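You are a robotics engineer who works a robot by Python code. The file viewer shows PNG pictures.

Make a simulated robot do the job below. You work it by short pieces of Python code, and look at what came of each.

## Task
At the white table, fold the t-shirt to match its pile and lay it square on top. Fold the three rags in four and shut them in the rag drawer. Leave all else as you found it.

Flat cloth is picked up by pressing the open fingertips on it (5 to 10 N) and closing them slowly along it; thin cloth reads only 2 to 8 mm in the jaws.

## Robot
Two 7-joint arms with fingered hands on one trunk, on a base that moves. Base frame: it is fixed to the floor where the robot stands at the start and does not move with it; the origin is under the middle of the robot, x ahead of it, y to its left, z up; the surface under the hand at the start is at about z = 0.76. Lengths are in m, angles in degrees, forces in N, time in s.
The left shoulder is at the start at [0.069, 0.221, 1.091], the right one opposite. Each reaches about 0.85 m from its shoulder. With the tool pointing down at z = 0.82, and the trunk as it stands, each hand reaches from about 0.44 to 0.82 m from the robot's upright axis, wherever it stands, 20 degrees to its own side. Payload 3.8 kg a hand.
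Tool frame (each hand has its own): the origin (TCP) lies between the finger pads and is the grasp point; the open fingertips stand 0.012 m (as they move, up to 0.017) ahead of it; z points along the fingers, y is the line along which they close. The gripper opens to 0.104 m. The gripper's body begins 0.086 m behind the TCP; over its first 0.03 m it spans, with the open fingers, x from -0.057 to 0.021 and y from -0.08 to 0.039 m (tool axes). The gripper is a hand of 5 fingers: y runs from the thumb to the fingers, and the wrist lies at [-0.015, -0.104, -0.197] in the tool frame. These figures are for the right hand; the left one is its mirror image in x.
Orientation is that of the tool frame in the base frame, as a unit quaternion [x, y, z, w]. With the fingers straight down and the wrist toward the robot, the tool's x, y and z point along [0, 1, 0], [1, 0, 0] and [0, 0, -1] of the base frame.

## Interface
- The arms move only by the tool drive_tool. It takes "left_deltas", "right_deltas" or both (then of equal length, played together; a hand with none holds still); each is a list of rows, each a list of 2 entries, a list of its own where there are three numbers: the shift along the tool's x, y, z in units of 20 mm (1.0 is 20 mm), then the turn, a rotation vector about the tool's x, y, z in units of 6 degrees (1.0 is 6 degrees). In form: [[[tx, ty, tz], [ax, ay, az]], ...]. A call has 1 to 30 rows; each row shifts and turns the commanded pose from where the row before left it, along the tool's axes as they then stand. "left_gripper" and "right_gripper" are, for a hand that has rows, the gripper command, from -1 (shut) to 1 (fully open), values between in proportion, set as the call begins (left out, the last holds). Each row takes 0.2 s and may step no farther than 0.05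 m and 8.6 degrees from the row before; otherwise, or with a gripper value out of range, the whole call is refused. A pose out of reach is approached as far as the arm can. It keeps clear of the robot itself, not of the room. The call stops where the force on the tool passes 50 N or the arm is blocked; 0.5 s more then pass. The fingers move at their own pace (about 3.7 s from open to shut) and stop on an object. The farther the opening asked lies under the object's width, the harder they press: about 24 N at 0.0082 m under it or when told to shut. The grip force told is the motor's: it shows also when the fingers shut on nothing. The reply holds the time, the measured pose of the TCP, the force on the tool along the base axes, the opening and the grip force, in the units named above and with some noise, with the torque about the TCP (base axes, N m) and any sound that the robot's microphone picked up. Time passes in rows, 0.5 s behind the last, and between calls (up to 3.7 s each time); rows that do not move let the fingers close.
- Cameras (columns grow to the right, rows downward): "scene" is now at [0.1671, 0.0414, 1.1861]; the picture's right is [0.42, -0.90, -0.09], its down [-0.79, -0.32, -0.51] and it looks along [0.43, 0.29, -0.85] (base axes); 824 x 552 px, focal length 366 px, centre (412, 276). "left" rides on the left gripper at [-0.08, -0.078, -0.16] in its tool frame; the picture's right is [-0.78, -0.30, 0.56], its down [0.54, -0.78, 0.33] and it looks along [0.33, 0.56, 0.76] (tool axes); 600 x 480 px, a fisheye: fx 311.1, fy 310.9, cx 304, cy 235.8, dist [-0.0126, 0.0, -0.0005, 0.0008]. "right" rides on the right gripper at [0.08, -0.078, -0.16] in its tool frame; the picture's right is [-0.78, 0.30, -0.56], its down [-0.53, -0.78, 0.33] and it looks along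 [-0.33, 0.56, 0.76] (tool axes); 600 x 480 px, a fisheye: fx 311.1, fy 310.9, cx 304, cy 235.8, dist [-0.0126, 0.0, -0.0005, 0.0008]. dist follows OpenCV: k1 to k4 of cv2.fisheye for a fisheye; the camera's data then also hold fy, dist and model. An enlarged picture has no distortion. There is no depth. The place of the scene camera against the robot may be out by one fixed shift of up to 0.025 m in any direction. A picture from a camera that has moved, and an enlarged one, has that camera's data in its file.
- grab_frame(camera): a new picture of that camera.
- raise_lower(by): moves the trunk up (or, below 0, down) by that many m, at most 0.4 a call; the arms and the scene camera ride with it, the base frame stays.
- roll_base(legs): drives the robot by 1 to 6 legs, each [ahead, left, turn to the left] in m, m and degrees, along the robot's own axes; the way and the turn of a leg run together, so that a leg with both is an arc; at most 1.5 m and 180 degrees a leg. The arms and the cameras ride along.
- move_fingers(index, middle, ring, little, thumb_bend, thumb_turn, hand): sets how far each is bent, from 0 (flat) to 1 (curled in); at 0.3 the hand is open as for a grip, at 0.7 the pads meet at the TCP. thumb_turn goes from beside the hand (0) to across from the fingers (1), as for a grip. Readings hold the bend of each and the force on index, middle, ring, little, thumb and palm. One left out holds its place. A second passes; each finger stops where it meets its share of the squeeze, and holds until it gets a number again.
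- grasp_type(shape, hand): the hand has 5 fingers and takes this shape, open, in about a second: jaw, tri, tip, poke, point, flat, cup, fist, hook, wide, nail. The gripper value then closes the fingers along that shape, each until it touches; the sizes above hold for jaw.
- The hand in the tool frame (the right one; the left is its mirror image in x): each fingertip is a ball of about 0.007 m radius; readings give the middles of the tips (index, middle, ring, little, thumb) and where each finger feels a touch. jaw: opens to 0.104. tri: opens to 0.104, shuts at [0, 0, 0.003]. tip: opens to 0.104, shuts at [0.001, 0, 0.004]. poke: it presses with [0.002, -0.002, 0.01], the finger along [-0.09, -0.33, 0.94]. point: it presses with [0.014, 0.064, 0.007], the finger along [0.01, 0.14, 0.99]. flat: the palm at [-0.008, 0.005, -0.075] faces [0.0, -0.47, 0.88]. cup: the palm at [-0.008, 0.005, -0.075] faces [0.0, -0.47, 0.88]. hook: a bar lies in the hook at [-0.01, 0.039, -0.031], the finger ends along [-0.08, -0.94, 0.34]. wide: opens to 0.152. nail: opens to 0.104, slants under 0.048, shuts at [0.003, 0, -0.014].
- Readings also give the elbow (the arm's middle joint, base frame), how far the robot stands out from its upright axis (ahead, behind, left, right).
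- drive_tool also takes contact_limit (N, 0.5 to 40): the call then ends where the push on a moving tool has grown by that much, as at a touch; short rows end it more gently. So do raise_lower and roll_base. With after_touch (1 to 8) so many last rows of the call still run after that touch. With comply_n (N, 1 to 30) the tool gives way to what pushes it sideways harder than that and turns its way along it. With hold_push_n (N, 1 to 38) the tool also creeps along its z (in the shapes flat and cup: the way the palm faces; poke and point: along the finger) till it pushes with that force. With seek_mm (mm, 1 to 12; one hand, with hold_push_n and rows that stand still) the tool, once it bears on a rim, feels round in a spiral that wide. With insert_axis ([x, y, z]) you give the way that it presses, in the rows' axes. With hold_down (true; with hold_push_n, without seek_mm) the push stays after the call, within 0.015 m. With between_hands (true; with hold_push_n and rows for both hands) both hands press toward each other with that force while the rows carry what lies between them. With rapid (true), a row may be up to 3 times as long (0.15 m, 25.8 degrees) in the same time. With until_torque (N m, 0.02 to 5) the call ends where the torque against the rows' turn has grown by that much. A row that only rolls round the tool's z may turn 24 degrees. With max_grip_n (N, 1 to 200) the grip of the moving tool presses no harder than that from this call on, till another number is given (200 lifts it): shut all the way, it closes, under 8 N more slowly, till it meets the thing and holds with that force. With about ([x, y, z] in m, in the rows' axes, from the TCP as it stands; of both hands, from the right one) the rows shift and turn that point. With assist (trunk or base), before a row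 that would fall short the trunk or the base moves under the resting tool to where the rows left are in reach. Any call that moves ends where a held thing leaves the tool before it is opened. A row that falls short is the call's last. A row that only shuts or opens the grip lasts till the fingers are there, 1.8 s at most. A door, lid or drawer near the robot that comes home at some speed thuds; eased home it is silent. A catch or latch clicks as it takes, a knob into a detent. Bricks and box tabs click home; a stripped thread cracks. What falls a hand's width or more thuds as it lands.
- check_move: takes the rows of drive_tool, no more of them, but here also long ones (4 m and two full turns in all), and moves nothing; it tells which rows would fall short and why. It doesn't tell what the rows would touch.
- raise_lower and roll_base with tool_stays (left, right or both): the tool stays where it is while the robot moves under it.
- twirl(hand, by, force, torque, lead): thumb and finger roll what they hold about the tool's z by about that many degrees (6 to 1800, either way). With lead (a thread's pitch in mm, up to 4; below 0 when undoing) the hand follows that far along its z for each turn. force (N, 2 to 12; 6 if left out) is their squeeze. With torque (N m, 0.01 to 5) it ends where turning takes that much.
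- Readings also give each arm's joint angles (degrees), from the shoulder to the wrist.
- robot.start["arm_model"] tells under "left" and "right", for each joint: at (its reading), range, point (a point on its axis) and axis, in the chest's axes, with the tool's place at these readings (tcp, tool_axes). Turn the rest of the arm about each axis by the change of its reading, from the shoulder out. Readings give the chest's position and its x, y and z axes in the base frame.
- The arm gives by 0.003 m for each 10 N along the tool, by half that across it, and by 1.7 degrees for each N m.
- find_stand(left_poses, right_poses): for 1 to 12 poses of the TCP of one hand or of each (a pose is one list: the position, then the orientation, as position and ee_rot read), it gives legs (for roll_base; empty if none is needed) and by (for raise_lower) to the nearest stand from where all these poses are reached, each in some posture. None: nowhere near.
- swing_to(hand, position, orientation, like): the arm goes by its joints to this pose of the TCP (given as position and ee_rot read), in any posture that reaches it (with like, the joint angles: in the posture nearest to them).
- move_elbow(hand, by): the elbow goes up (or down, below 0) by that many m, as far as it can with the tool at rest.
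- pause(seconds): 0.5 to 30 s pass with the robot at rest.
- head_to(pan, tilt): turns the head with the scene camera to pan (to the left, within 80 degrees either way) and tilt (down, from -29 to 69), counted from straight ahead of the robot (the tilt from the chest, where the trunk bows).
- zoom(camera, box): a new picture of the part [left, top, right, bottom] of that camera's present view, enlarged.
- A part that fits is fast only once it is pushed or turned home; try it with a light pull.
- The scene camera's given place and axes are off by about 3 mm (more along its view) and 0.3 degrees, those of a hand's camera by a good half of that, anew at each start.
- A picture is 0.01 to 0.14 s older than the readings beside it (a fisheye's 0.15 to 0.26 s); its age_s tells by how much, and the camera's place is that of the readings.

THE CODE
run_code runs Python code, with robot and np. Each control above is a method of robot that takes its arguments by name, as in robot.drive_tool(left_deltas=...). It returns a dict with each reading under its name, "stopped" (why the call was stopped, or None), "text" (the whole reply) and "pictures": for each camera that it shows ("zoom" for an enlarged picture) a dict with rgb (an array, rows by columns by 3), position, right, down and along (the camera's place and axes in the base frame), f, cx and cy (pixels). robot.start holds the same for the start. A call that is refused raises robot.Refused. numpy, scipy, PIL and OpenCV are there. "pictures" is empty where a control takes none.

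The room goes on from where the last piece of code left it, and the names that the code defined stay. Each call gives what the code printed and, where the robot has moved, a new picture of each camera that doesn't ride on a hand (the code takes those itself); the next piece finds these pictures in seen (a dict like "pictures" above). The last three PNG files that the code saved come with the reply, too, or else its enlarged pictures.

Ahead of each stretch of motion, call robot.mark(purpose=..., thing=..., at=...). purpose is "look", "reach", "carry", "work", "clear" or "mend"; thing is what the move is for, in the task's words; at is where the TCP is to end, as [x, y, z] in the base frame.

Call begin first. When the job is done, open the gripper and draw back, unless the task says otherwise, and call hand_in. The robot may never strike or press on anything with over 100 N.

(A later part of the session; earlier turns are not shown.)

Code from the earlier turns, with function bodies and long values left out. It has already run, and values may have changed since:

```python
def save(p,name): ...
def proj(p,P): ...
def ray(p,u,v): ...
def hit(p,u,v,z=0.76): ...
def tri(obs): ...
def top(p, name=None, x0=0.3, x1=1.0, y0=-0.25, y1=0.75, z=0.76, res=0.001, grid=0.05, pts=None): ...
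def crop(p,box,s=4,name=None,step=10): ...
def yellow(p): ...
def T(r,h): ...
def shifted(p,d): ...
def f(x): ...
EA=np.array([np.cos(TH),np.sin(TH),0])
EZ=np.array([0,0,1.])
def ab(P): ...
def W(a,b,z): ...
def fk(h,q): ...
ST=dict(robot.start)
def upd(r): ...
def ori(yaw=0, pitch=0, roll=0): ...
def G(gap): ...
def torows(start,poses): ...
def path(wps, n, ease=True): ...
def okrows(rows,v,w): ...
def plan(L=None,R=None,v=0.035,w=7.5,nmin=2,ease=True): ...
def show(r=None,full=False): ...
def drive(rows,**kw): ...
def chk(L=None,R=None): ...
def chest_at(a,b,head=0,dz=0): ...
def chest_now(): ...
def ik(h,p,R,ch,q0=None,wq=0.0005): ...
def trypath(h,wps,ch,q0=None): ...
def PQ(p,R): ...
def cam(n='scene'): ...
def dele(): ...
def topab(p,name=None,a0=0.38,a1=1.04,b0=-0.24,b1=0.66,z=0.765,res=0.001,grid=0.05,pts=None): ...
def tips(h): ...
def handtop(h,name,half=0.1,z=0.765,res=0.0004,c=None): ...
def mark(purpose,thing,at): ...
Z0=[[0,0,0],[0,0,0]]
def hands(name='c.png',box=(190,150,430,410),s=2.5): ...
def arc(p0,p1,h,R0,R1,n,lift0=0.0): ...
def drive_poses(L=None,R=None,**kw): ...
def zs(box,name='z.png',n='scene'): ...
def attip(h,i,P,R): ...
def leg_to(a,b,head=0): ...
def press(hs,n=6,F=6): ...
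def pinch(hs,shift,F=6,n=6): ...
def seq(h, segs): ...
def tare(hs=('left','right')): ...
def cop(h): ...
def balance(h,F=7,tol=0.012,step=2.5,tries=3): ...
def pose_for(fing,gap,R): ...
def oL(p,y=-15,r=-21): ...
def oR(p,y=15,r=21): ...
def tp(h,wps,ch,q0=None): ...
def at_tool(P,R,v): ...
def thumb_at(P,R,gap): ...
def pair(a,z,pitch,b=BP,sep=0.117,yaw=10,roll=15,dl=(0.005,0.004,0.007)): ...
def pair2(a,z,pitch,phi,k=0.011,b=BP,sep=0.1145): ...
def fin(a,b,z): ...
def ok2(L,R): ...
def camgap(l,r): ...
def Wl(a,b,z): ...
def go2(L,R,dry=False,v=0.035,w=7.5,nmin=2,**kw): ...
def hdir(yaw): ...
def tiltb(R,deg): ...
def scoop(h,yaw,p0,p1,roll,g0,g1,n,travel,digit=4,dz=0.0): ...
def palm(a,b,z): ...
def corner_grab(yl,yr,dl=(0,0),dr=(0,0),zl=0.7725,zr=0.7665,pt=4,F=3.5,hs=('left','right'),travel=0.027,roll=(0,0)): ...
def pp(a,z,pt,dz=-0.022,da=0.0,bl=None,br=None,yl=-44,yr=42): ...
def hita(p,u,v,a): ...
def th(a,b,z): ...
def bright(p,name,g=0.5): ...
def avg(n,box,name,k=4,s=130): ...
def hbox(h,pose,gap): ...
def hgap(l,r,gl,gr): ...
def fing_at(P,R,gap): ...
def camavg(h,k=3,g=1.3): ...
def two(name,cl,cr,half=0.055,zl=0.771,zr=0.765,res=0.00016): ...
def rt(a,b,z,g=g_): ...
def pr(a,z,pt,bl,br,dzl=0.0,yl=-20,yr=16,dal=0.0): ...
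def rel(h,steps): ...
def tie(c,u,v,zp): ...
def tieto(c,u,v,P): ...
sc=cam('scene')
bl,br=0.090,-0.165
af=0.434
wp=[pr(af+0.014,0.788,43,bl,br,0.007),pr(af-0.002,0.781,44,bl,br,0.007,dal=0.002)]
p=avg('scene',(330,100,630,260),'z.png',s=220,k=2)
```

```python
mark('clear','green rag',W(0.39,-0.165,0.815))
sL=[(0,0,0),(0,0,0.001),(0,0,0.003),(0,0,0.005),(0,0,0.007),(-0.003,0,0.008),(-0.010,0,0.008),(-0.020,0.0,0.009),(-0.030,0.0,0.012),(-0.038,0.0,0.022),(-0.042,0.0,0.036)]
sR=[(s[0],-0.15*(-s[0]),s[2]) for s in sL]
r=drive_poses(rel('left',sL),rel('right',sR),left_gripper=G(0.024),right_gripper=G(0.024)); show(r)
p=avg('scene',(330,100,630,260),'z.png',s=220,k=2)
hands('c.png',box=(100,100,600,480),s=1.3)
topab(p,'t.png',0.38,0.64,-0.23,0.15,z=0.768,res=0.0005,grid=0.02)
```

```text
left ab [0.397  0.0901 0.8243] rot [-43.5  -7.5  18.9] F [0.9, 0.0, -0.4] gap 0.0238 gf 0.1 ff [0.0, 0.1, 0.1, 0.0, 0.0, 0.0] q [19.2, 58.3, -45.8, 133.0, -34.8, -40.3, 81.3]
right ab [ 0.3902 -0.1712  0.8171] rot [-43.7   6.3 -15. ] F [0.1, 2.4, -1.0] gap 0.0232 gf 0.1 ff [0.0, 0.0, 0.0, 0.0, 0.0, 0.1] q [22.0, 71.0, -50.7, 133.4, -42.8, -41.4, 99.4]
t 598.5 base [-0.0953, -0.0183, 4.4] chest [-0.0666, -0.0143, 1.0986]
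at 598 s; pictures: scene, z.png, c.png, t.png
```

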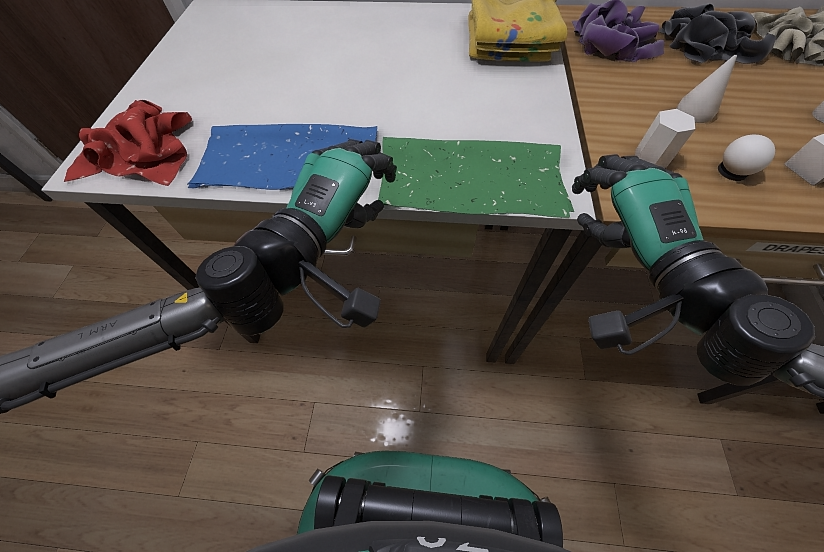

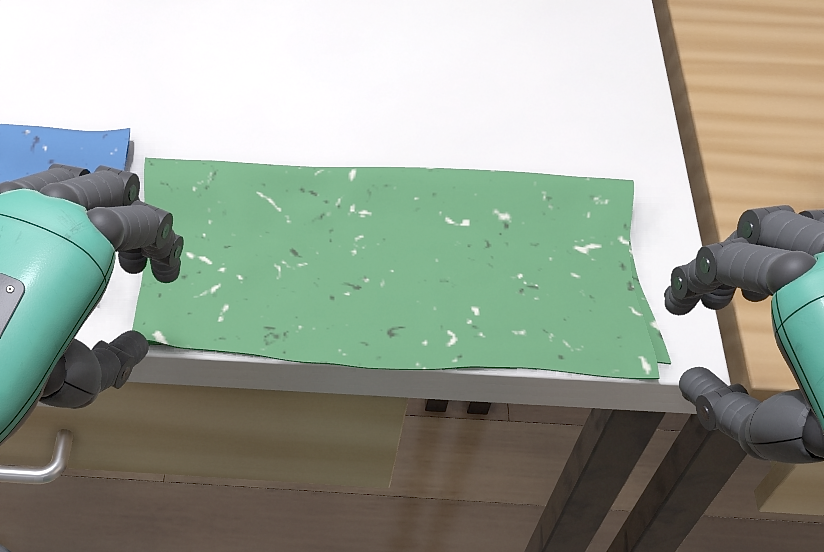

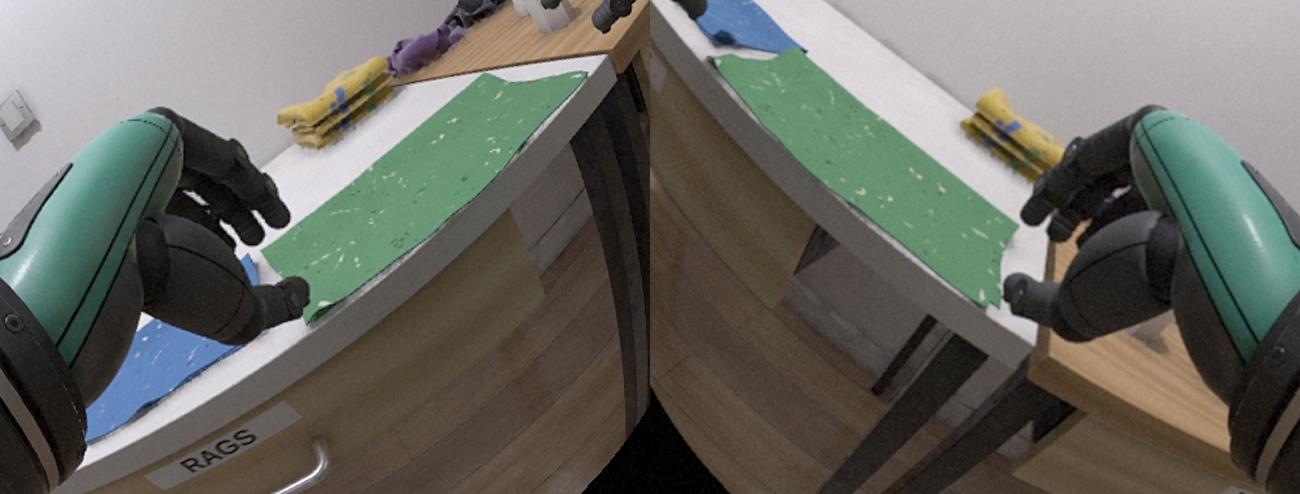

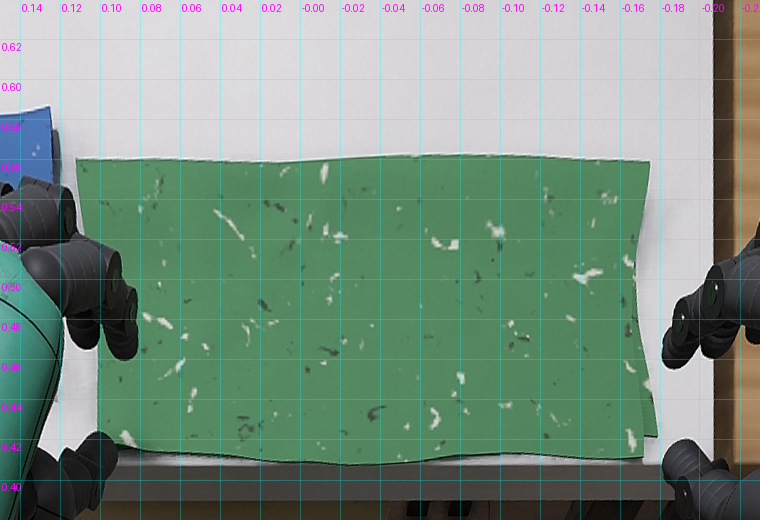

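```python
print({k:ST[k] for k in ST if 'stand' in k or 'out' in k})
for yaw,pt in [(0,70),(-12,70),(-20,65),(-12,55)]:
    R=ori(yaw,pt,0)
    ws=[(W(0.33,0.16,0.76),ori(-16,55)),(W(0.345,0.21,0.69),R),(W(0.40,0.21,0.672),R),(W(0.28,0.21,0.672),R),(W(0.16,0.21,0.672),R),(W(0.14,0.21,0.672),R)]
    t=robot.check_move(left_deltas=torows(T(ST,'left'),ws))['text']; print(yaw,pt,t[:260].split('\n')[0], tp('left',ws,chest_now()))
```

```text
{'stands out': [0.52, 0.36, 0.53, 0.56], "left joints allow a turn about the tool's z of": [50.0, -130.0], "right joints allow a turn about the tool's z of": [140.0, -50.0], 'right hand out of reach, approached as far as the arm can': 'row 1 (row 1: joint 2 at its end (1 is at the shoulder); short by 0.0 m and 0.0 degrees)'}
0 70 every row is in reach ['0/125', '0/96', '0/86', '0/96', '0/98', '0/97']
-12 70 every row is in reach ['0/125', '0/95', '0/84', '0/95', '0/97', '0/97']
-20 65 every row is in reach ['0/125', '0/97', '0/86', '0/98', '0/101', '0/101']
-12 55 every row is in reach ['0/125', '0/109', '0/98', '0/109', '0/112', '0/111']
at 598 s; pictures: scene
```

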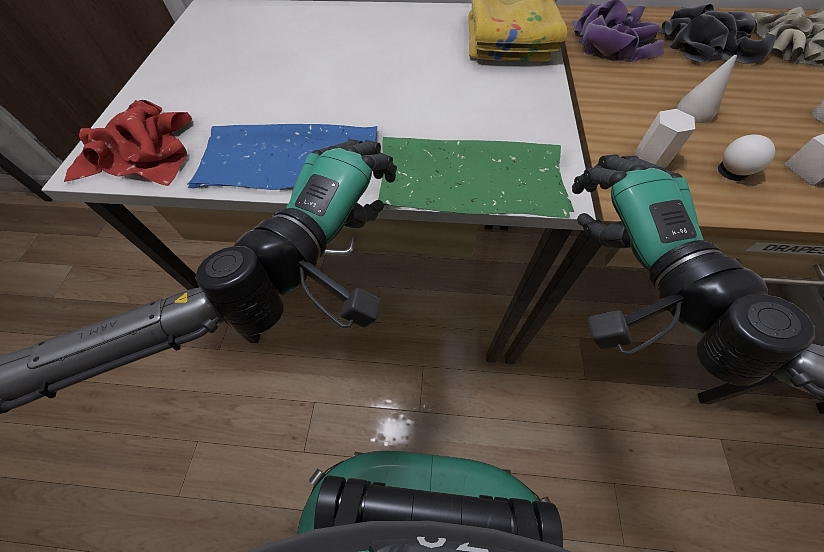

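```python
mark('reach','rag drawer',W(0.40,0.205,0.675))
Rh=ori(0,68,0)
r=go2([(W(0.345,0.15,0.775),ori(-12,54)),(W(0.335,0.198,0.71),ori(-3,65)),(W(0.352,0.205,0.690),Rh)],None,left_gripper=G(0.04))
p=avg('scene',(250,190,400,290),'z.png',s=200,k=2)
zl=avg('left',(200,160,460,420),'z1.png',s=150,k=2)
Rp=cam('right'); u=proj(Rp,W(0.39,0.21,0.67)); print(u)
```

```text
n 8 camgap 0.219 tcpgap 0.273 ok
left ab [0.3522 0.2052 0.6903] rot [-68.3   0.    0. ] F [1.1, -0.6, 0.2] gap 0.0407 gf 0.1 ff [0.0, 0.0, 0.0, 0.0, 0.1, 0.1] q [-0.1, 45.4, -47.7, 98.1, -106.5, -67.0, 137.5]
right ab [ 0.39   -0.1712  0.8178] rot [-43.7   6.2 -15. ] F [-0.1, 2.5, -0.6] gap 0.0232 gf 0.0 ff [0.1, 0.1, 0.1, 0.0, 0.0, 0.0] q [22.1, 71.1, -50.7, 133.5, -42.7, -41.4, 99.4]
t 600.6 base [-0.0953, -0.0183, 4.4] chest [-0.0666, -0.0143, 1.0985]
[-36.19567456 169.43759782]
at 601 s; pictures: scene, z.png, z1.png
```

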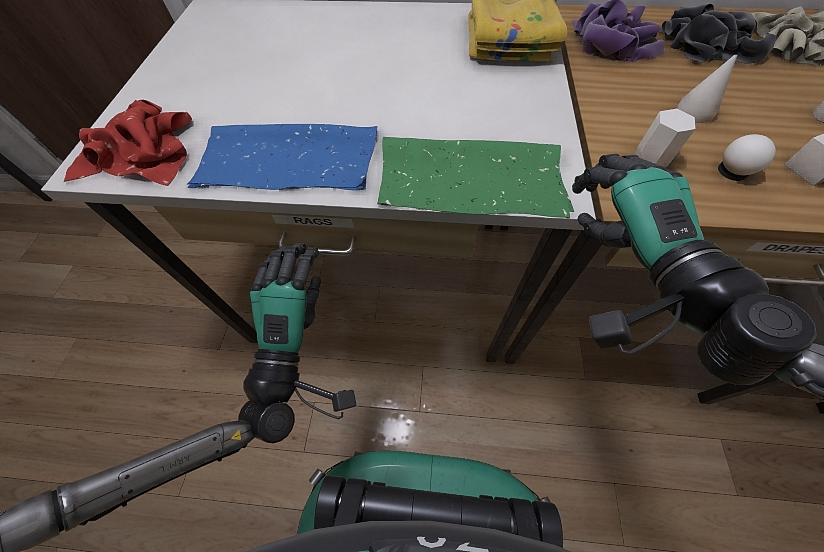

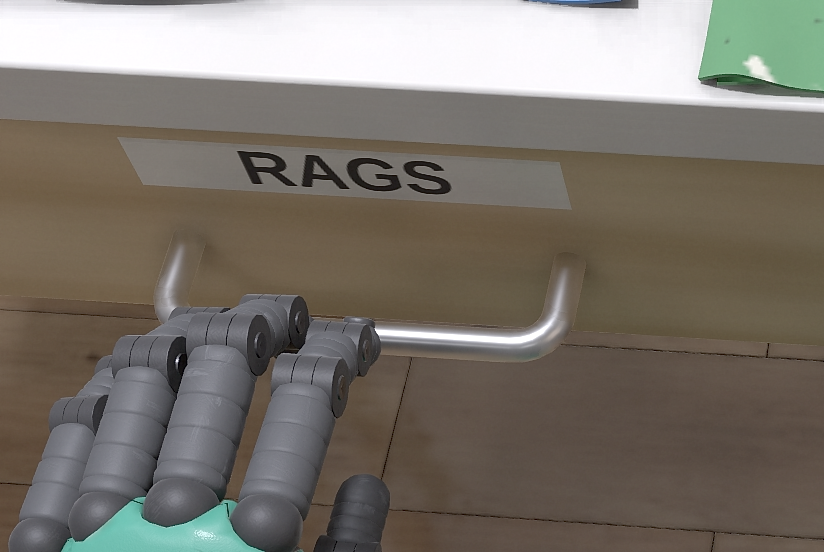

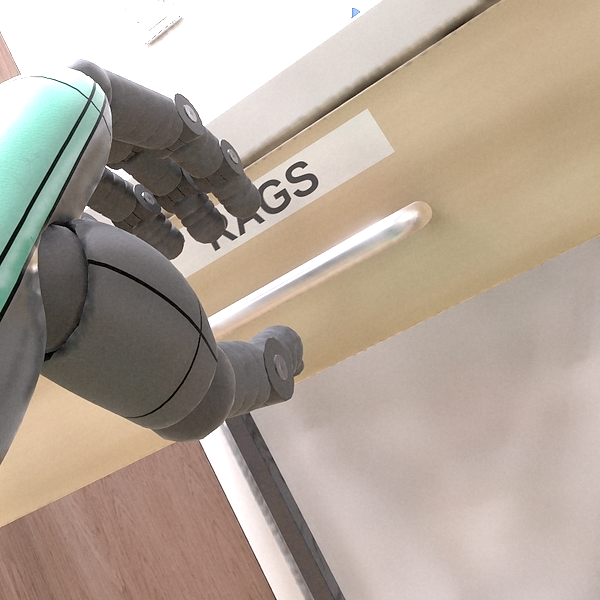

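```python
IL=tips('left')
a2,d2=tieto(p,362,498,IL[4]); a1,d1=tieto(zl,240,203,IL[0]); print(d1,d2)
def linehit(c1,uv,c2,uvA,uvB):
    n=np.cross(ray(c2,*uvA),ray(c2,*uvB)); o=np.asarray(c1['position']); w=ray(c1,*uv)
    return o+w*np.dot(n,np.asarray(c2['position'])-o)/np.dot(n,w)
for uv in [(225,321),(300,280),(380,236)]: print('bar',np.round(ab(linehit(a1,uv,a2,(400,338),(500,344))),4))
for k,o in {'lab_ur':[(560,162),(369,109)],'lab_lr':[(571,209),(393,153)],'root':[(568,262),(420,213)]}.items():
    X,res=tri([(a2,)+o[0],(a1,)+o[1]]); print(k,np.round(ab(X),4),res)
```

```text
[-0.0005  0.0006  0.0014] [0.0037 0.003  0.0032]
bar [0.3903 0.2404 0.6811]
bar [0.3909 0.2035 0.6805]
bar [0.3914 0.168  0.68  ]
lab_ur [0.4233 0.1496 0.7279] [0. 0.]
lab_lr [0.423  0.1505 0.7065] [0.0007 0.0007]
root [0.4228 0.1551 0.68  ] [0.0001 0.0001]
at 601 s; pictures: none, as the robot has not moved
```

```python
mark('reach','rag drawer',W(0.397,0.200,0.678))
r=go2([(W(0.397,0.200,0.678),Rh)],None,v=0.015)
r=drive({'left_deltas':[Z0]*7},left_gripper=-1,max_grip_n=200); show(r)
zl=avg('left',(200,160,460,420),'z1.png',s=150,k=1)
mark('work','rag drawer',W(0.16,0.200,0.678))
p0,R0=T(ST,'left')
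r=drive_poses([(p0-EA*0.005*i,R0) for i in range(1,7)],None,contact_limit=25,comply_n=8); show(r); print(r['text'][:200])
p=avg('scene',(150,170,520,420),'z.png',s=200,k=1)
```

```text
n 4 camgap 0.335 tcpgap 0.397 ok
left ab [0.3975 0.2002 0.6773] rot [-67.6  -0.   -0.1] F [1.1, -0.2, -0.1] gap 0.0407 gf 0.0 ff [0.0, 0.0, 0.0, 0.0, 0.0, 0.0] q [6.7, 40.6, -47.9, 90.6, -106.0, -62.5, 139.4]
right ab [ 0.3899 -0.1711  0.8176] rot [-43.7   6.2 -15. ] F [-0.1, 2.4, -0.6] gap 0.0232 gf 0.1 ff [0.0, 0.0, 0.0, 0.1, 0.0, 0.0] q [22.1, 71.1, -50.7, 133.5, -42.7, -41.4, 99.4]
t 601.8 base [-0.0953, -0.0183, 4.4] chest [-0.0666, -0.0143, 1.0985]
left ab [0.4003 0.2002 0.6755] rot [-67.4   0.5   0.2] F [9.6, -1.1, -0.3] gap 0.0 gf 24.5 ff [12.3, 4.1, 2.0, 6.3, 20.3, 0.1] q [7.0, 40.4, -47.9, 90.2, -106.0, -62.2, 139.0]
right ab [ 0.3909 -0.1713  0.817 ] rot [-43.6   6.3 -15.1] F [-0.1, 2.2, -0.6] gap 0.0232 gf 0.3 ff [0.1, 0.1, 0.0, 0.0, 0.0, 0.0] q [22.1, 71.1, -50.7, 133.5, -42.7, -41.4, 99.4]
t 605.3 base [-0.0953, -0.0184, 4.4] chest [-0.0653, -0.0144, 1.0987]
left ab [0.373  0.2003 0.6753] rot [-67.3   0.3   0.1] F [14.2, -2.0, -0.3] gap 0.0 gf 23.5 ff [12.8, 4.7, 2.4, 4.1, 21.2, 0.1] q [3.3, 42.3, -48.3, 93.4, -106.5, -64.9, 138.3]
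right ab [ 0.3913 -0.1714  0.8167] rot [-43.6   6.3 -15.1] F [-0.1, 2.3, -0.6] gap 0.0232 gf 0.0 ff [0.0, 0.0, 0.0, 0.1, 0.1, 0.0] q [22.1, 71.1, -50.7, 133.5, -42.7, -41.4, 99.4]
t 606.9 base [-0.0953, -0.0184, 4.4] chest [-0.0648, -0.0144, 1.0986]
clock: 606.9
left_position: [0.3541, 0.232, 0.6753]
left_ee_rot: [0.563, 0.613, 0.41, 0.372]
left_force: [14.2, -2.0, -0.3]
left_wrist_torque: [0.15, -0.03, 0.08]
left_finger_gap: 0.0
left_grasp_force
at 607 s; pictures: scene, z1.png, z.png
```

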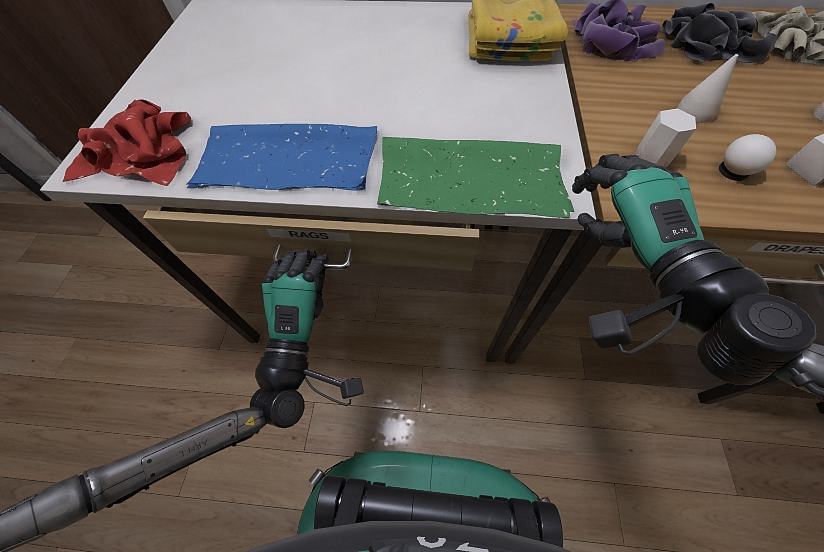

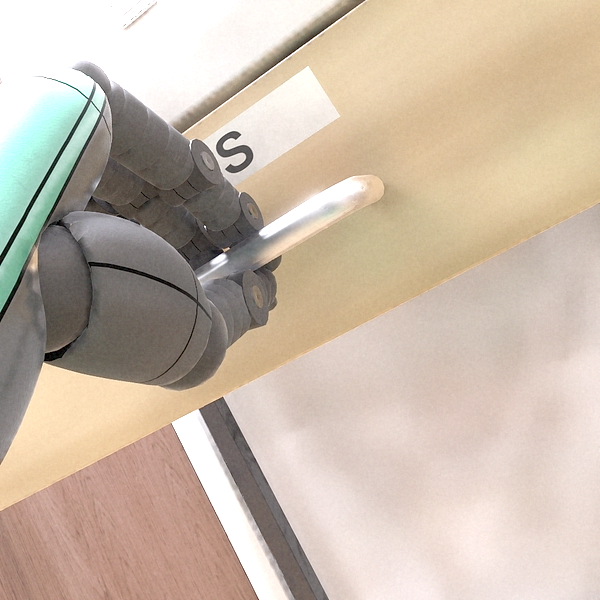

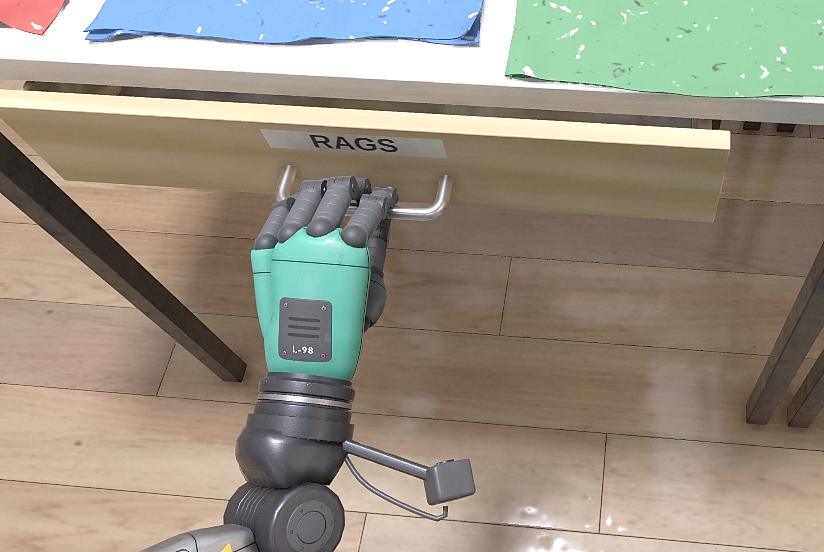

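```python
p0,R0=T(ST,'left')
r=drive_poses([(p0-EA*d,R0) for d in (0.006,0.018,0.034,0.052,0.070,0.088,0.104,0.116)],None,comply_n=8); show(r)
p0,R0=T(ST,'left'); d=ab(p0)[0]-0.160
r=drive_poses([(p0-EA*d*i/10,R0) for i in range(1,11)],None,contact_limit=12,comply_n=8); show(r)
p=avg('scene',(60,170,560,500),'z.png',s=200,k=1)
```

```text
left ab [0.2565 0.1997 0.6739] rot [-67.4   0.3   0.3] F [14.3, -3.8, -0.9] gap 0.0 gf 24.5 ff [12.6, 4.5, 2.3, 4.0, 21.4, 0.0] q [-10.5, 48.0, -51.7, 101.1, -111.7, -77.7, 136.9]
right ab [ 0.3911 -0.1713  0.8168] rot [-43.6   6.3 -15.1] F [-0.1, 2.2, -0.6] gap 0.0232 gf 0.1 ff [0.0, 0.0, 0.0, 0.0, 0.1, 0.1] q [22.1, 71.1, -50.7, 133.5, -42.7, -41.4, 99.4]
t 608.9 base [-0.0953, -0.0183, 4.4] chest [-0.065, -0.0145, 1.0987]
left ab [0.161  0.1992 0.6727] rot [-67.4   0.3   0.4] F [14.7, -5.0, -1.1] gap 0.0 gf 24.5 ff [12.5, 4.5, 2.2, 4.1, 21.4, 0.1] q [-19.8, 49.5, -56.1, 101.3, -117.9, -89.0, 136.7]
right ab [ 0.3914 -0.1709  0.8165] rot [-43.6   6.3 -15.1] F [0.0, 2.2, -0.8] gap 0.0232 gf 0.0 ff [0.1, 0.0, 0.0, 0.1, 0.0, 0.0] q [22.1, 70.9, -50.7, 133.4, -42.7, -41.4, 99.2]
t 613.2 base [-0.0953, -0.0184, 4.4] chest [-0.0649, -0.0147, 1.0987]
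at 613 s; pictures: scene, z.png
```

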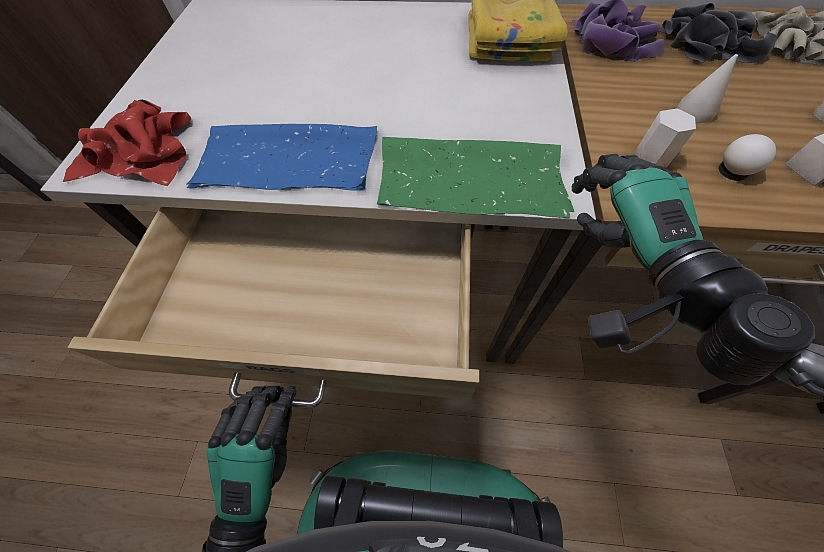

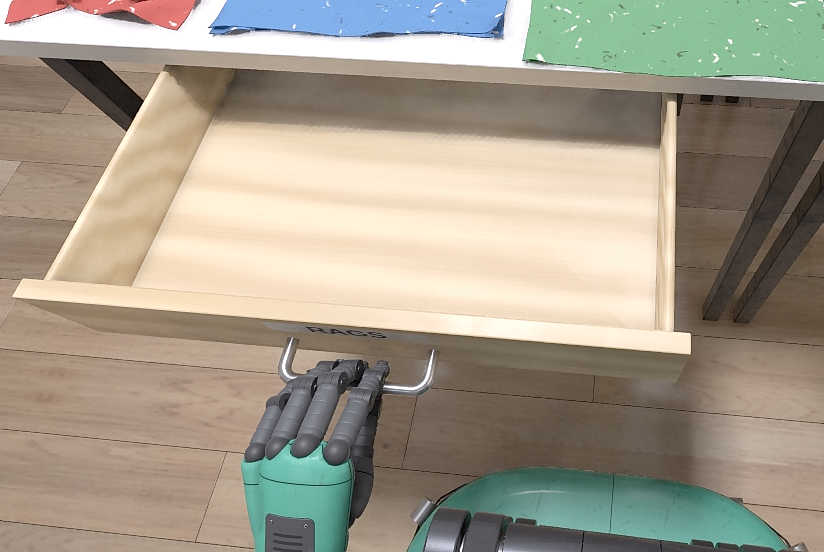

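```python
for nm,uvs in {'panel top front':[(14,297),(690,353)],'panel top back':[(23,279),(690,334)]}.items():
    print(nm,[np.round(ab(hit(p,u,v,0.733)),3) for u,v in uvs])
for z in (0.715,0.725,0.733):
    print('top',z,[np.round(ab(hit(p,u,v,z)),3)[:2] for u,v in [(168,68),(54,278),(667,100),(668,325)]])
for z in (0.625,0.635,0.645):
    print('floor',z,[np.round(ab(hit(p,u,v,z)),3)[:2] for u,v in [(235,70),(132,286),(660,100),(654,326)]])
```

```text
panel top front [array([0.181, 0.471, 0.733]), array([ 0.182, -0.05 ,  0.733])]
panel top back [array([0.196, 0.472, 0.733]), array([ 0.196, -0.05 ,  0.733])]
top 0.715 [array([0.427, 0.468]), array([0.204, 0.465]), array([ 0.423, -0.03 ]), array([ 0.207, -0.035])]
top 0.725 [array([0.419, 0.458]), array([0.201, 0.455]), array([ 0.415, -0.03 ]), array([ 0.204, -0.034])]
top 0.733 [array([0.412, 0.45 ]), array([0.198, 0.447]), array([ 0.409, -0.029]), array([ 0.201, -0.034])]
floor 0.625 [array([0.5  , 0.475]), array([0.229, 0.473]), array([ 0.492, -0.03 ]), array([ 0.232, -0.031])]
floor 0.635 [array([0.492, 0.467]), array([0.226, 0.465]), array([ 0.484, -0.03 ]), array([ 0.229, -0.031])]
floor 0.645 [array([0.484, 0.458]), array([0.223, 0.457]), array([ 0.477, -0.029]), array([ 0.226, -0.03 ])]
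at 613 s; pictures: none, as the robot has not moved
```

```python
mark('clear','rag drawer',W(0.135,0.2,0.69))
p0,R0=T(ST,'left')
RL=ori(-90,0.4,0); RR=ori(90,1.0,0)
Lw=[(W(0.135,0.20,0.735),ori(-6,66)),(W(0.16,0.195,0.785),ori(-16,62)),(W(0.25,0.17,0.80),ori(-32,53)),(W(0.39,0.10,0.83),ori(-60,30)),(W(0.50,0.02,0.835),ori(-82,8)),(W(0.544,-0.026,0.812),RL)]
Rw=[(W(0.40,-0.15,0.83),ori(40,30)),(W(0.425,-0.08,0.825),ori(75,10)),(W(0.440,-0.037,0.805),RR)]
print(tp('left',Lw,chest_now()),tp('right',Rw,chest_now()))
r=drive_poses([(p0,R0)]*5+[(p0-EA*d+EZ*e,R0) for d,e in ((0.004,0.002),(0.014,0.006),(0.026,0.014))],None,left_gripper=G(0.04)); show(r)
mark('reach','green rag',W(0.544,-0.026,0.78))
r=go2(Lw,Rw,dry=True)
```

```text
['0/116', '0/131', '0/136', '0/119', '0/74', '0/39'] ['0/126', '0/100', '0/84']
left ab [0.1286 0.2003 0.6902] rot [-67.9   0.    0.3] F [1.4, -0.6, -0.3] gap 0.0401 gf 0.1 ff [0.1, 0.0, 0.0, 0.0, 0.0, 0.0] q [-23.7, 51.8, -57.4, 104.4, -119.9, -92.9, 135.2]
right ab [ 0.3899 -0.1703  0.8174] rot [-43.7   6.2 -15. ] F [0.0, 2.4, -0.8] gap 0.0232 gf 0.0 ff [0.0, 0.0, 0.0, 0.1, 0.0, 0.0] q [22.1, 70.9, -50.7, 133.4, -42.7, -41.4, 99.2]
t 617.9 base [-0.0953, -0.0183, 4.4] chest [-0.0668, -0.0145, 1.0985]
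n 22 camgap 0.200 tcpgap 0.101 left hand would fall short: row 13, 14, 15, 16, 17, 18, 19, 20, 21, 22 (row 13: joint 7 at its end (1 is at the shoulder); short by 0.022 m and 5.0 degrees; another posture of the arm reaches the last pose; with assist the robot looks for a place from which the rows are in reach)
left fingertips at the last pose, as now bent (base frame): [[0.541, -0.004, 0.807], [0.558, -0.003, 0.807], [0.574, -0.002, 0.811], [0.59, -0.003, 0.823], [0.542, 0.051, 0.808]]
right fingertips at the last pose, as no
at 618 s; pictures: scene
```

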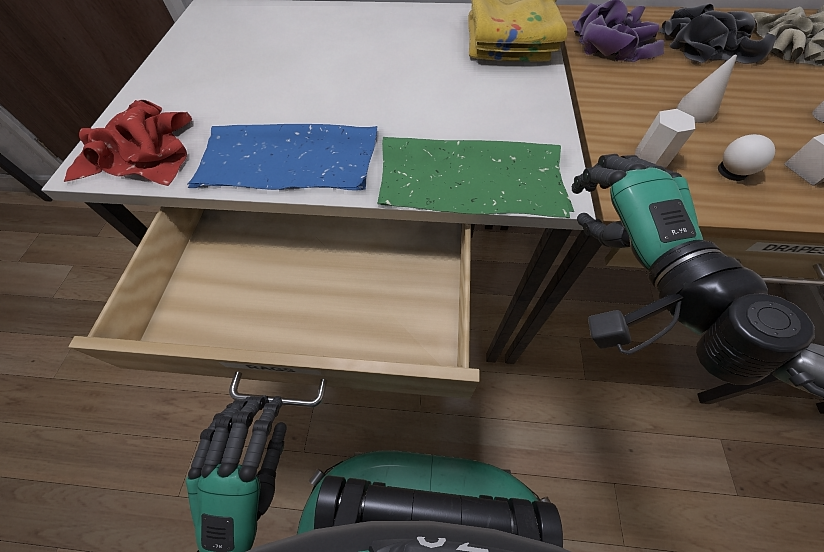

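```python
Lw=[(W(0.135,0.20,0.735),ori(-4,66)),(W(0.165,0.195,0.783),ori(-8,60)),(W(0.28,0.17,0.795),ori(-14,45)),(W(0.39,0.12,0.825),ori(-26,24)),(W(0.48,0.045,0.835),ori(-60,7)),(W(0.544,-0.026,0.812),RL)]
r=go2(Lw,Rw,left_gripper=G(0.06),right_gripper=G(0.06))
if r is not None:
    p=avg('scene',(340,60,640,260),'z.png',s=220,k=1)
    hands('c.png',box=(60,60,600,480),s=1.2)
```

```text
n 25 camgap 0.200 tcpgap 0.102 ok
left ab [ 0.545  -0.0255  0.8109] rot [-0.1 -0.6 90. ] F [0.6, -0.3, -0.2] gap 0.0593 gf 0.0 ff [0.0, 0.0, 0.0, 0.1, 0.0, 0.0] q [84.1, 5.2, -60.2, 36.9, 91.4, -75.3, -66.8]
right ab [ 0.4402 -0.038   0.8047] rot [ -0.5   0.8 -90.2] F [-0.3, 0.1, -0.2] gap 0.0604 gf 0.1 ff [0.0, 0.0, 0.0, 0.0, 0.0, 0.0] q [95.8, 33.7, -96.1, 83.4, 115.9, -53.5, -52.9]
t 623.3 base [-0.0953, -0.0184, 4.4] chest [-0.0665, -0.0148, 1.0987]
at 623 s; pictures: scene, z.png, c.png
```

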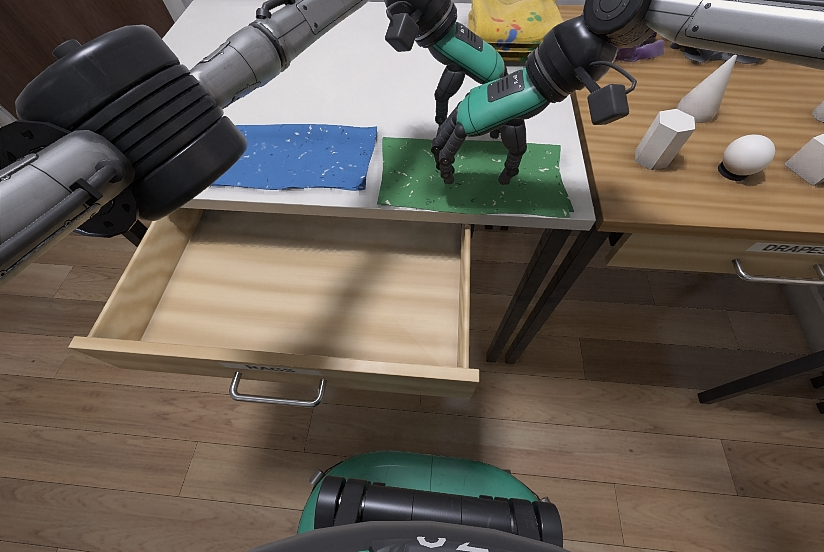

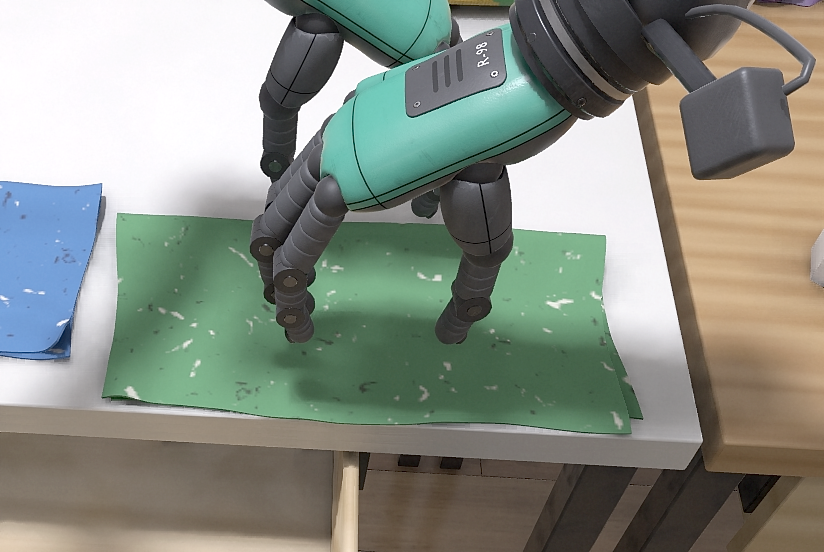

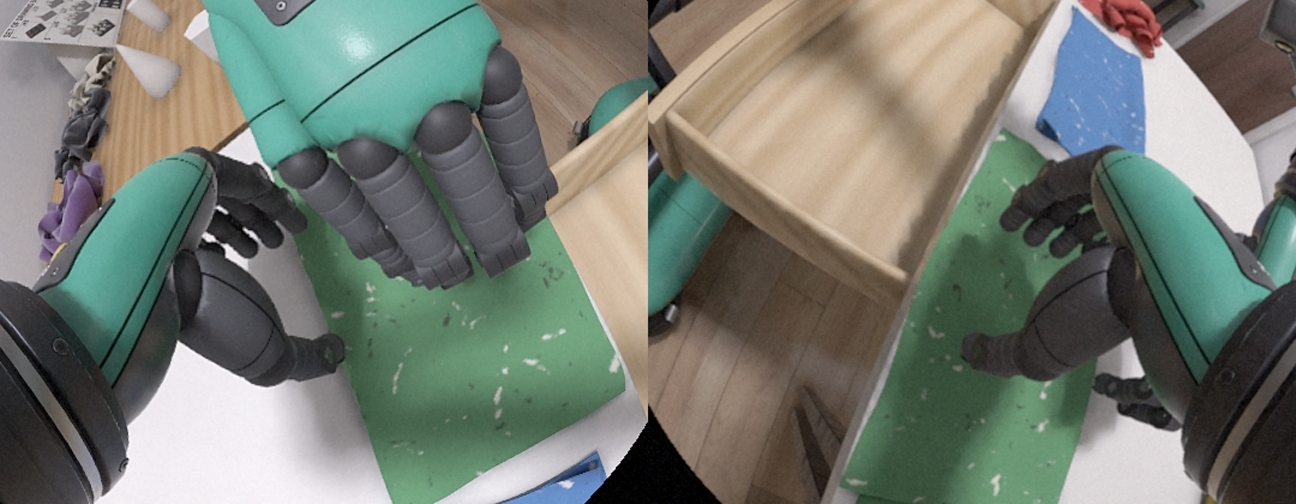

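```python
Lp=cam('left');Rp=cam('right')
tl=[ab(q) for q in tips('left')]; tr=[ab(q) for q in tips('right')]
topab(Lp,'t1.png',0.38,0.62,-0.22,0.15,z=0.775,res=0.0005,grid=0.02,pts=tl)
topab(Rp,'t2.png',0.38,0.62,-0.22,0.15,z=0.767,res=0.0005,grid=0.02,pts=tr)
print(np.round(tl,4),np.round(tr,4))
```

```text
[[ 0.5384 -0.0629  0.8068]
 [ 0.5559 -0.0623  0.8069]
 [ 0.5717 -0.0634  0.8112]
 [ 0.5887 -0.0646  0.8225]
 [ 0.5455  0.013   0.808 ]] [[ 4.345e-01 -2.200e-03  8.004e-01]
 [ 4.510e-01 -7.000e-04  8.014e-01]
 [ 4.688e-01 -9.000e-04  8.049e-01]
 [ 4.834e-01  1.600e-03  8.168e-01]
 [ 4.400e-01 -7.570e-02  8.012e-01]]
at 623 s; pictures: t1.png, t2.png
```

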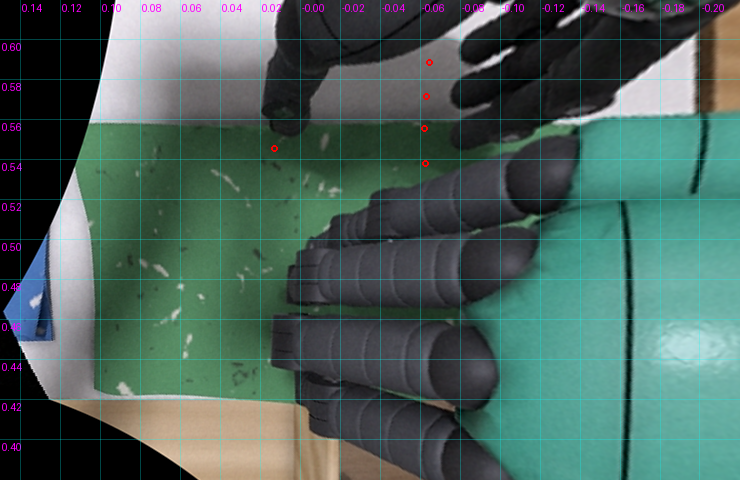

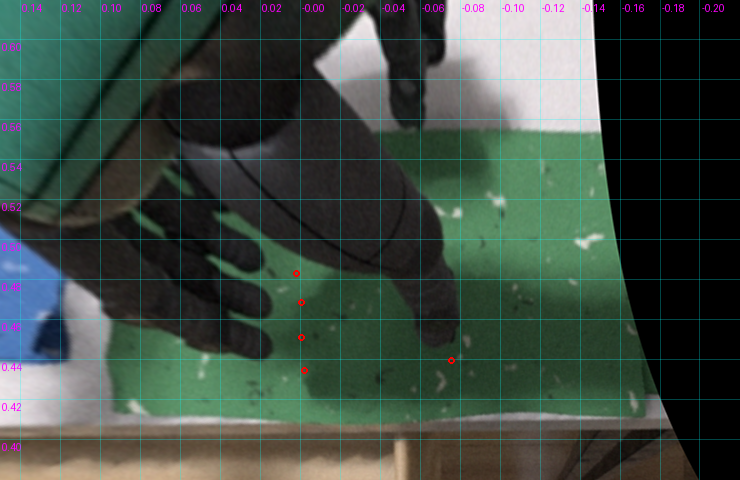

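```python
mark('reach','green rag',W(0.437,-0.038,0.774))
r=go2([(W(0.540,-0.030,0.784),RL)],[(W(0.438,-0.038,0.778),RR)],v=0.014)
r=press(['left','right'],n=6,F=7); show(r)
print(np.round([ab(q) for q in tips('left')],4),np.round([ab(q) for q in tips('right')],4))
p=avg('scene',(340,100,640,260),'z.png',s=220,k=1)
```

```text
n 2 camgap 0.197 tcpgap 0.102 ok
left ab [ 0.5405 -0.0291  0.7836] rot [-0.4 -0.1 89.8] F [0.7, -0.1, -0.1] gap 0.0593 gf 0.1 ff [0.1, 0.0, 0.0, 0.2, 0.0, 0.0] q [81.3, 5.2, -60.4, 37.7, 90.2, -72.6, -67.6]
right ab [ 0.4381 -0.0379  0.7776] rot [ -0.7   0.5 -90.2] F [-0.1, 0.4, -0.1] gap 0.0604 gf 0.2 ff [0.1, 0.0, 0.1, 0.0, 0.1, 0.0] q [92.8, 33.4, -96.4, 82.7, 114.3, -51.3, -54.3]
t 624.1 base [-0.0953, -0.0183, 4.4] chest [-0.0666, -0.0146, 1.0987]
left ab [ 0.5401 -0.0307  0.7789] rot [-0.6  0.1 89.8] F [0.3, -0.6, 7.7] gap 0.0602 gf 0.1 ff [0.0, 0.1, 0.0, 0.1, 0.0, 0.1] q [81.0, 4.5, -60.4, 36.6, 89.9, -72.1, -68.3]
right ab [ 0.438  -0.037   0.7711] rot [ -0.8   0.1 -90. ] F [-0.1, -0.5, 5.7] gap 0.0587 gf 0.0 ff [0.0, 0.1, 0.0, 0.0, 0.0, 0.0] q [92.1, 32.9, -96.4, 82.0, 113.7, -50.9, -54.7]
t 625.8 base [-0.0953, -0.0184, 4.4] chest [-0.0684, -0.0145, 1.0988]
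[[ 0.5342 -0.067   0.7763]
 [ 0.5519 -0.0658  0.7749]
 [ 0.5669 -0.0685  0.7795]
 [ 0.5837 -0.0697  0.7911]
 [ 0.54    0.0078  0.7741]] [[ 4.316e-01 -2.000e-04  7.675e-01]
 [ 4.490e-01  2.000e-04  7.678e-01]
 [ 4.667e-01  0.000e+00  7.715e-01]
 [ 4.812e-01  2.600e-03  7.835e-01]
 [ 4.384e-01 -7.590e-02  7.689e-01]]
at 626 s; pictures: scene, z.png
```

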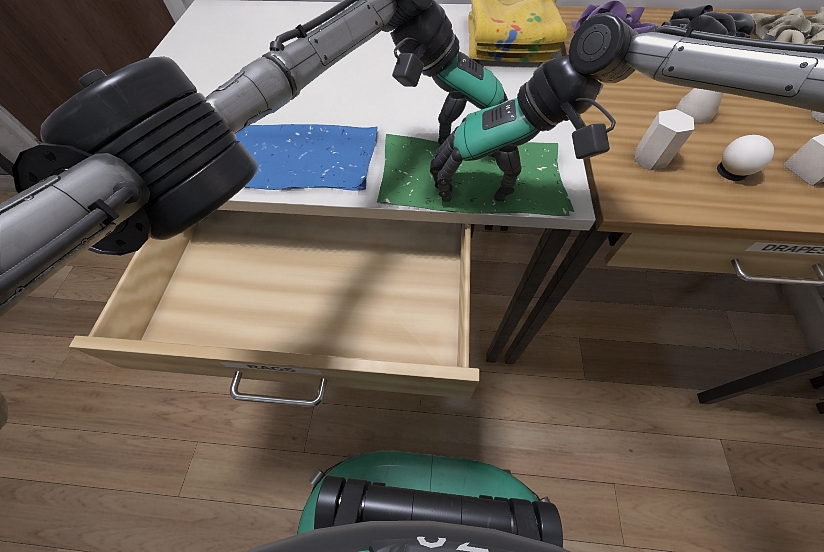

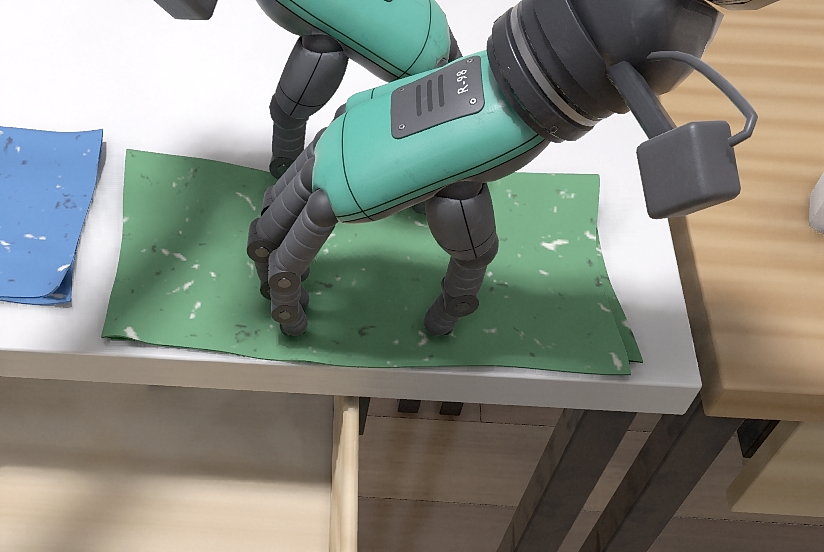

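```python
mark('work','green rag',T(ST,'right')[0])
r=drive({'left_deltas':[Z0]*13,'right_deltas':[Z0]*13},left_gripper=-1,right_gripper=-1,hold_push_n=7,max_grip_n=14); show(r)
p=avg('scene',(340,100,640,260),'z.png',s=220,k=1)
hands('c.png',box=(100,100,600,480),s=1.3)
```

```text
left ab [ 0.5405 -0.0303  0.779 ] rot [-0.8 -0.1 89.8] F [1.6, -0.3, 7.0] gap 0.0 gf 13.8 ff [0.1, 0.0, 0.0, 0.1, 0.0, 0.0] q [81.0, 4.5, -60.2, 36.4, 89.9, -72.1, -68.5]
right ab [ 0.4383 -0.0368  0.7726] rot [ -1.1   0.1 -90. ] F [0.6, 0.3, 7.0] gap 0.0 gf 13.9 ff [0.0, 0.0, 0.0, 0.0, 0.0, 0.1] q [92.1, 33.1, -96.2, 82.2, 113.7, -50.8, -54.7]
t 631.2 base [-0.0953, -0.0183, 4.4] chest [-0.0682, -0.0144, 1.0988]
at 631 s; pictures: scene, z.png, c.png
```

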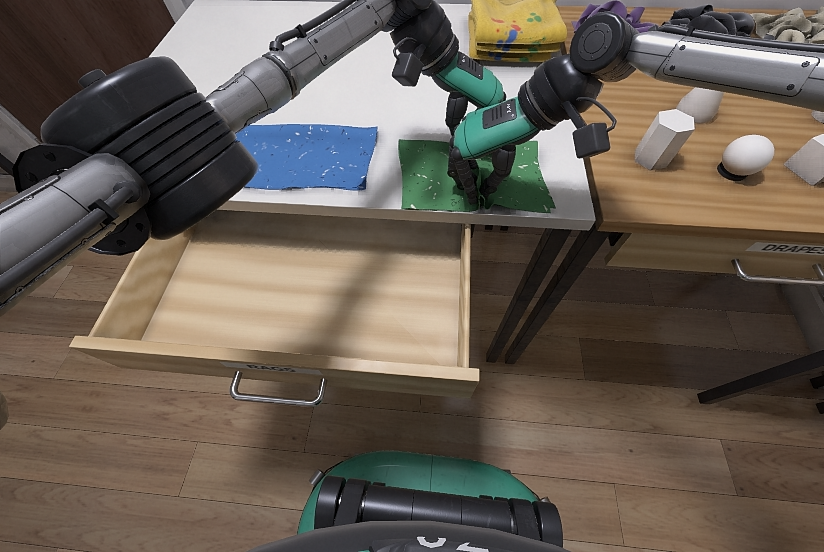

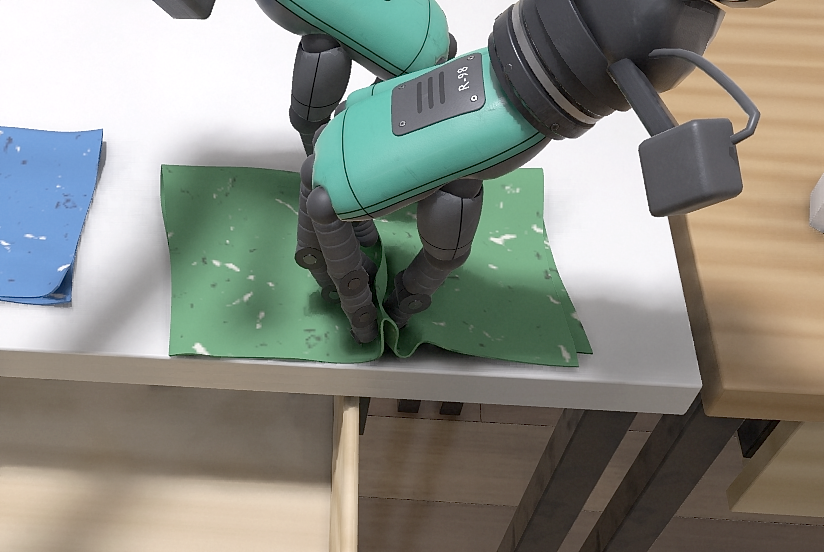

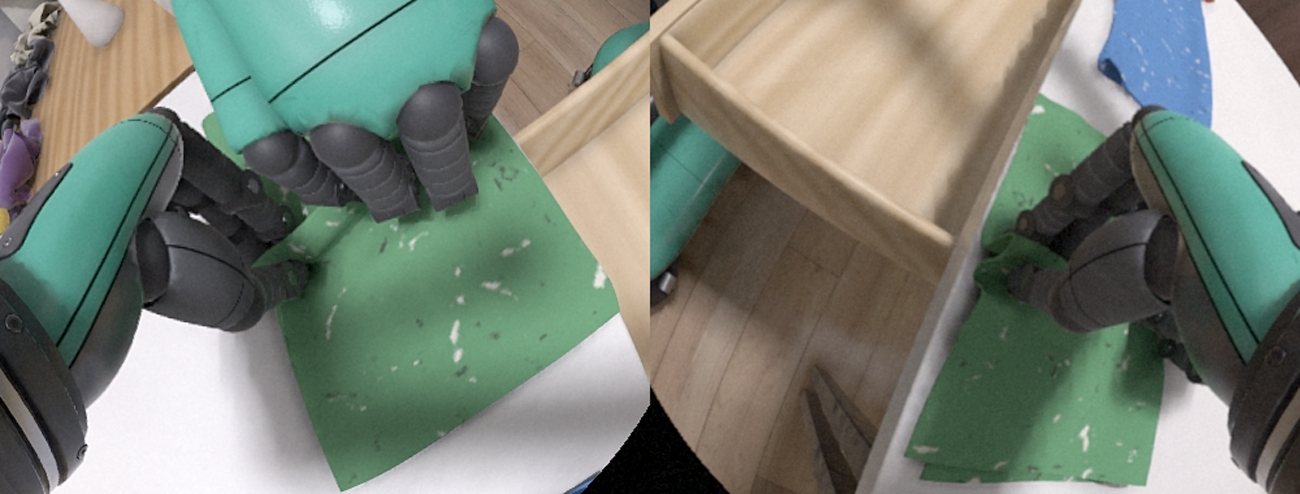

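```python
z=avg('scene',(445,175,515,222),'z1.png',s=150,k=2)
mark('work','green rag',W(0.438,-0.037,0.83))
pl,Rl_=T(ST,'left'); pr_,Rr_=T(ST,'right')
r=go2([(pl+EZ*0.055,Rl_)],[(pr_+EZ*0.055,Rr_)],v=0.014)
p=avg('scene',(380,100,600,247),'z.png',s=200,k=1)
hands('c.png',box=(100,100,600,480),s=1.3)
```

```text
n 5 camgap 0.195 tcpgap 0.103 ok
left ab [ 0.5408 -0.0295  0.8299] rot [-0.5 -0.2 90. ] F [-0.2, -0.6, 0.1] gap 0.0 gf 13.9 ff [0.1, 0.1, 0.0, 0.1, 0.1, 0.0] q [83.9, 6.9, -58.7, 42.5, 89.3, -76.3, -62.8]
right ab [ 0.4384 -0.0376  0.8222] rot [ -0.9   0.5 -90.2] F [1.7, 0.9, -0.4] gap 0.0 gf 14.0 ff [0.0, 0.0, 0.1, 0.1, 0.1, 0.0] q [95.9, 34.8, -93.5, 85.3, 114.0, -55.3, -50.7]
t 632.7 base [-0.0953, -0.0183, 4.4] chest [-0.0666, -0.0144, 1.0988]
at 633 s; pictures: scene, z1.png, z.png, c.png
```

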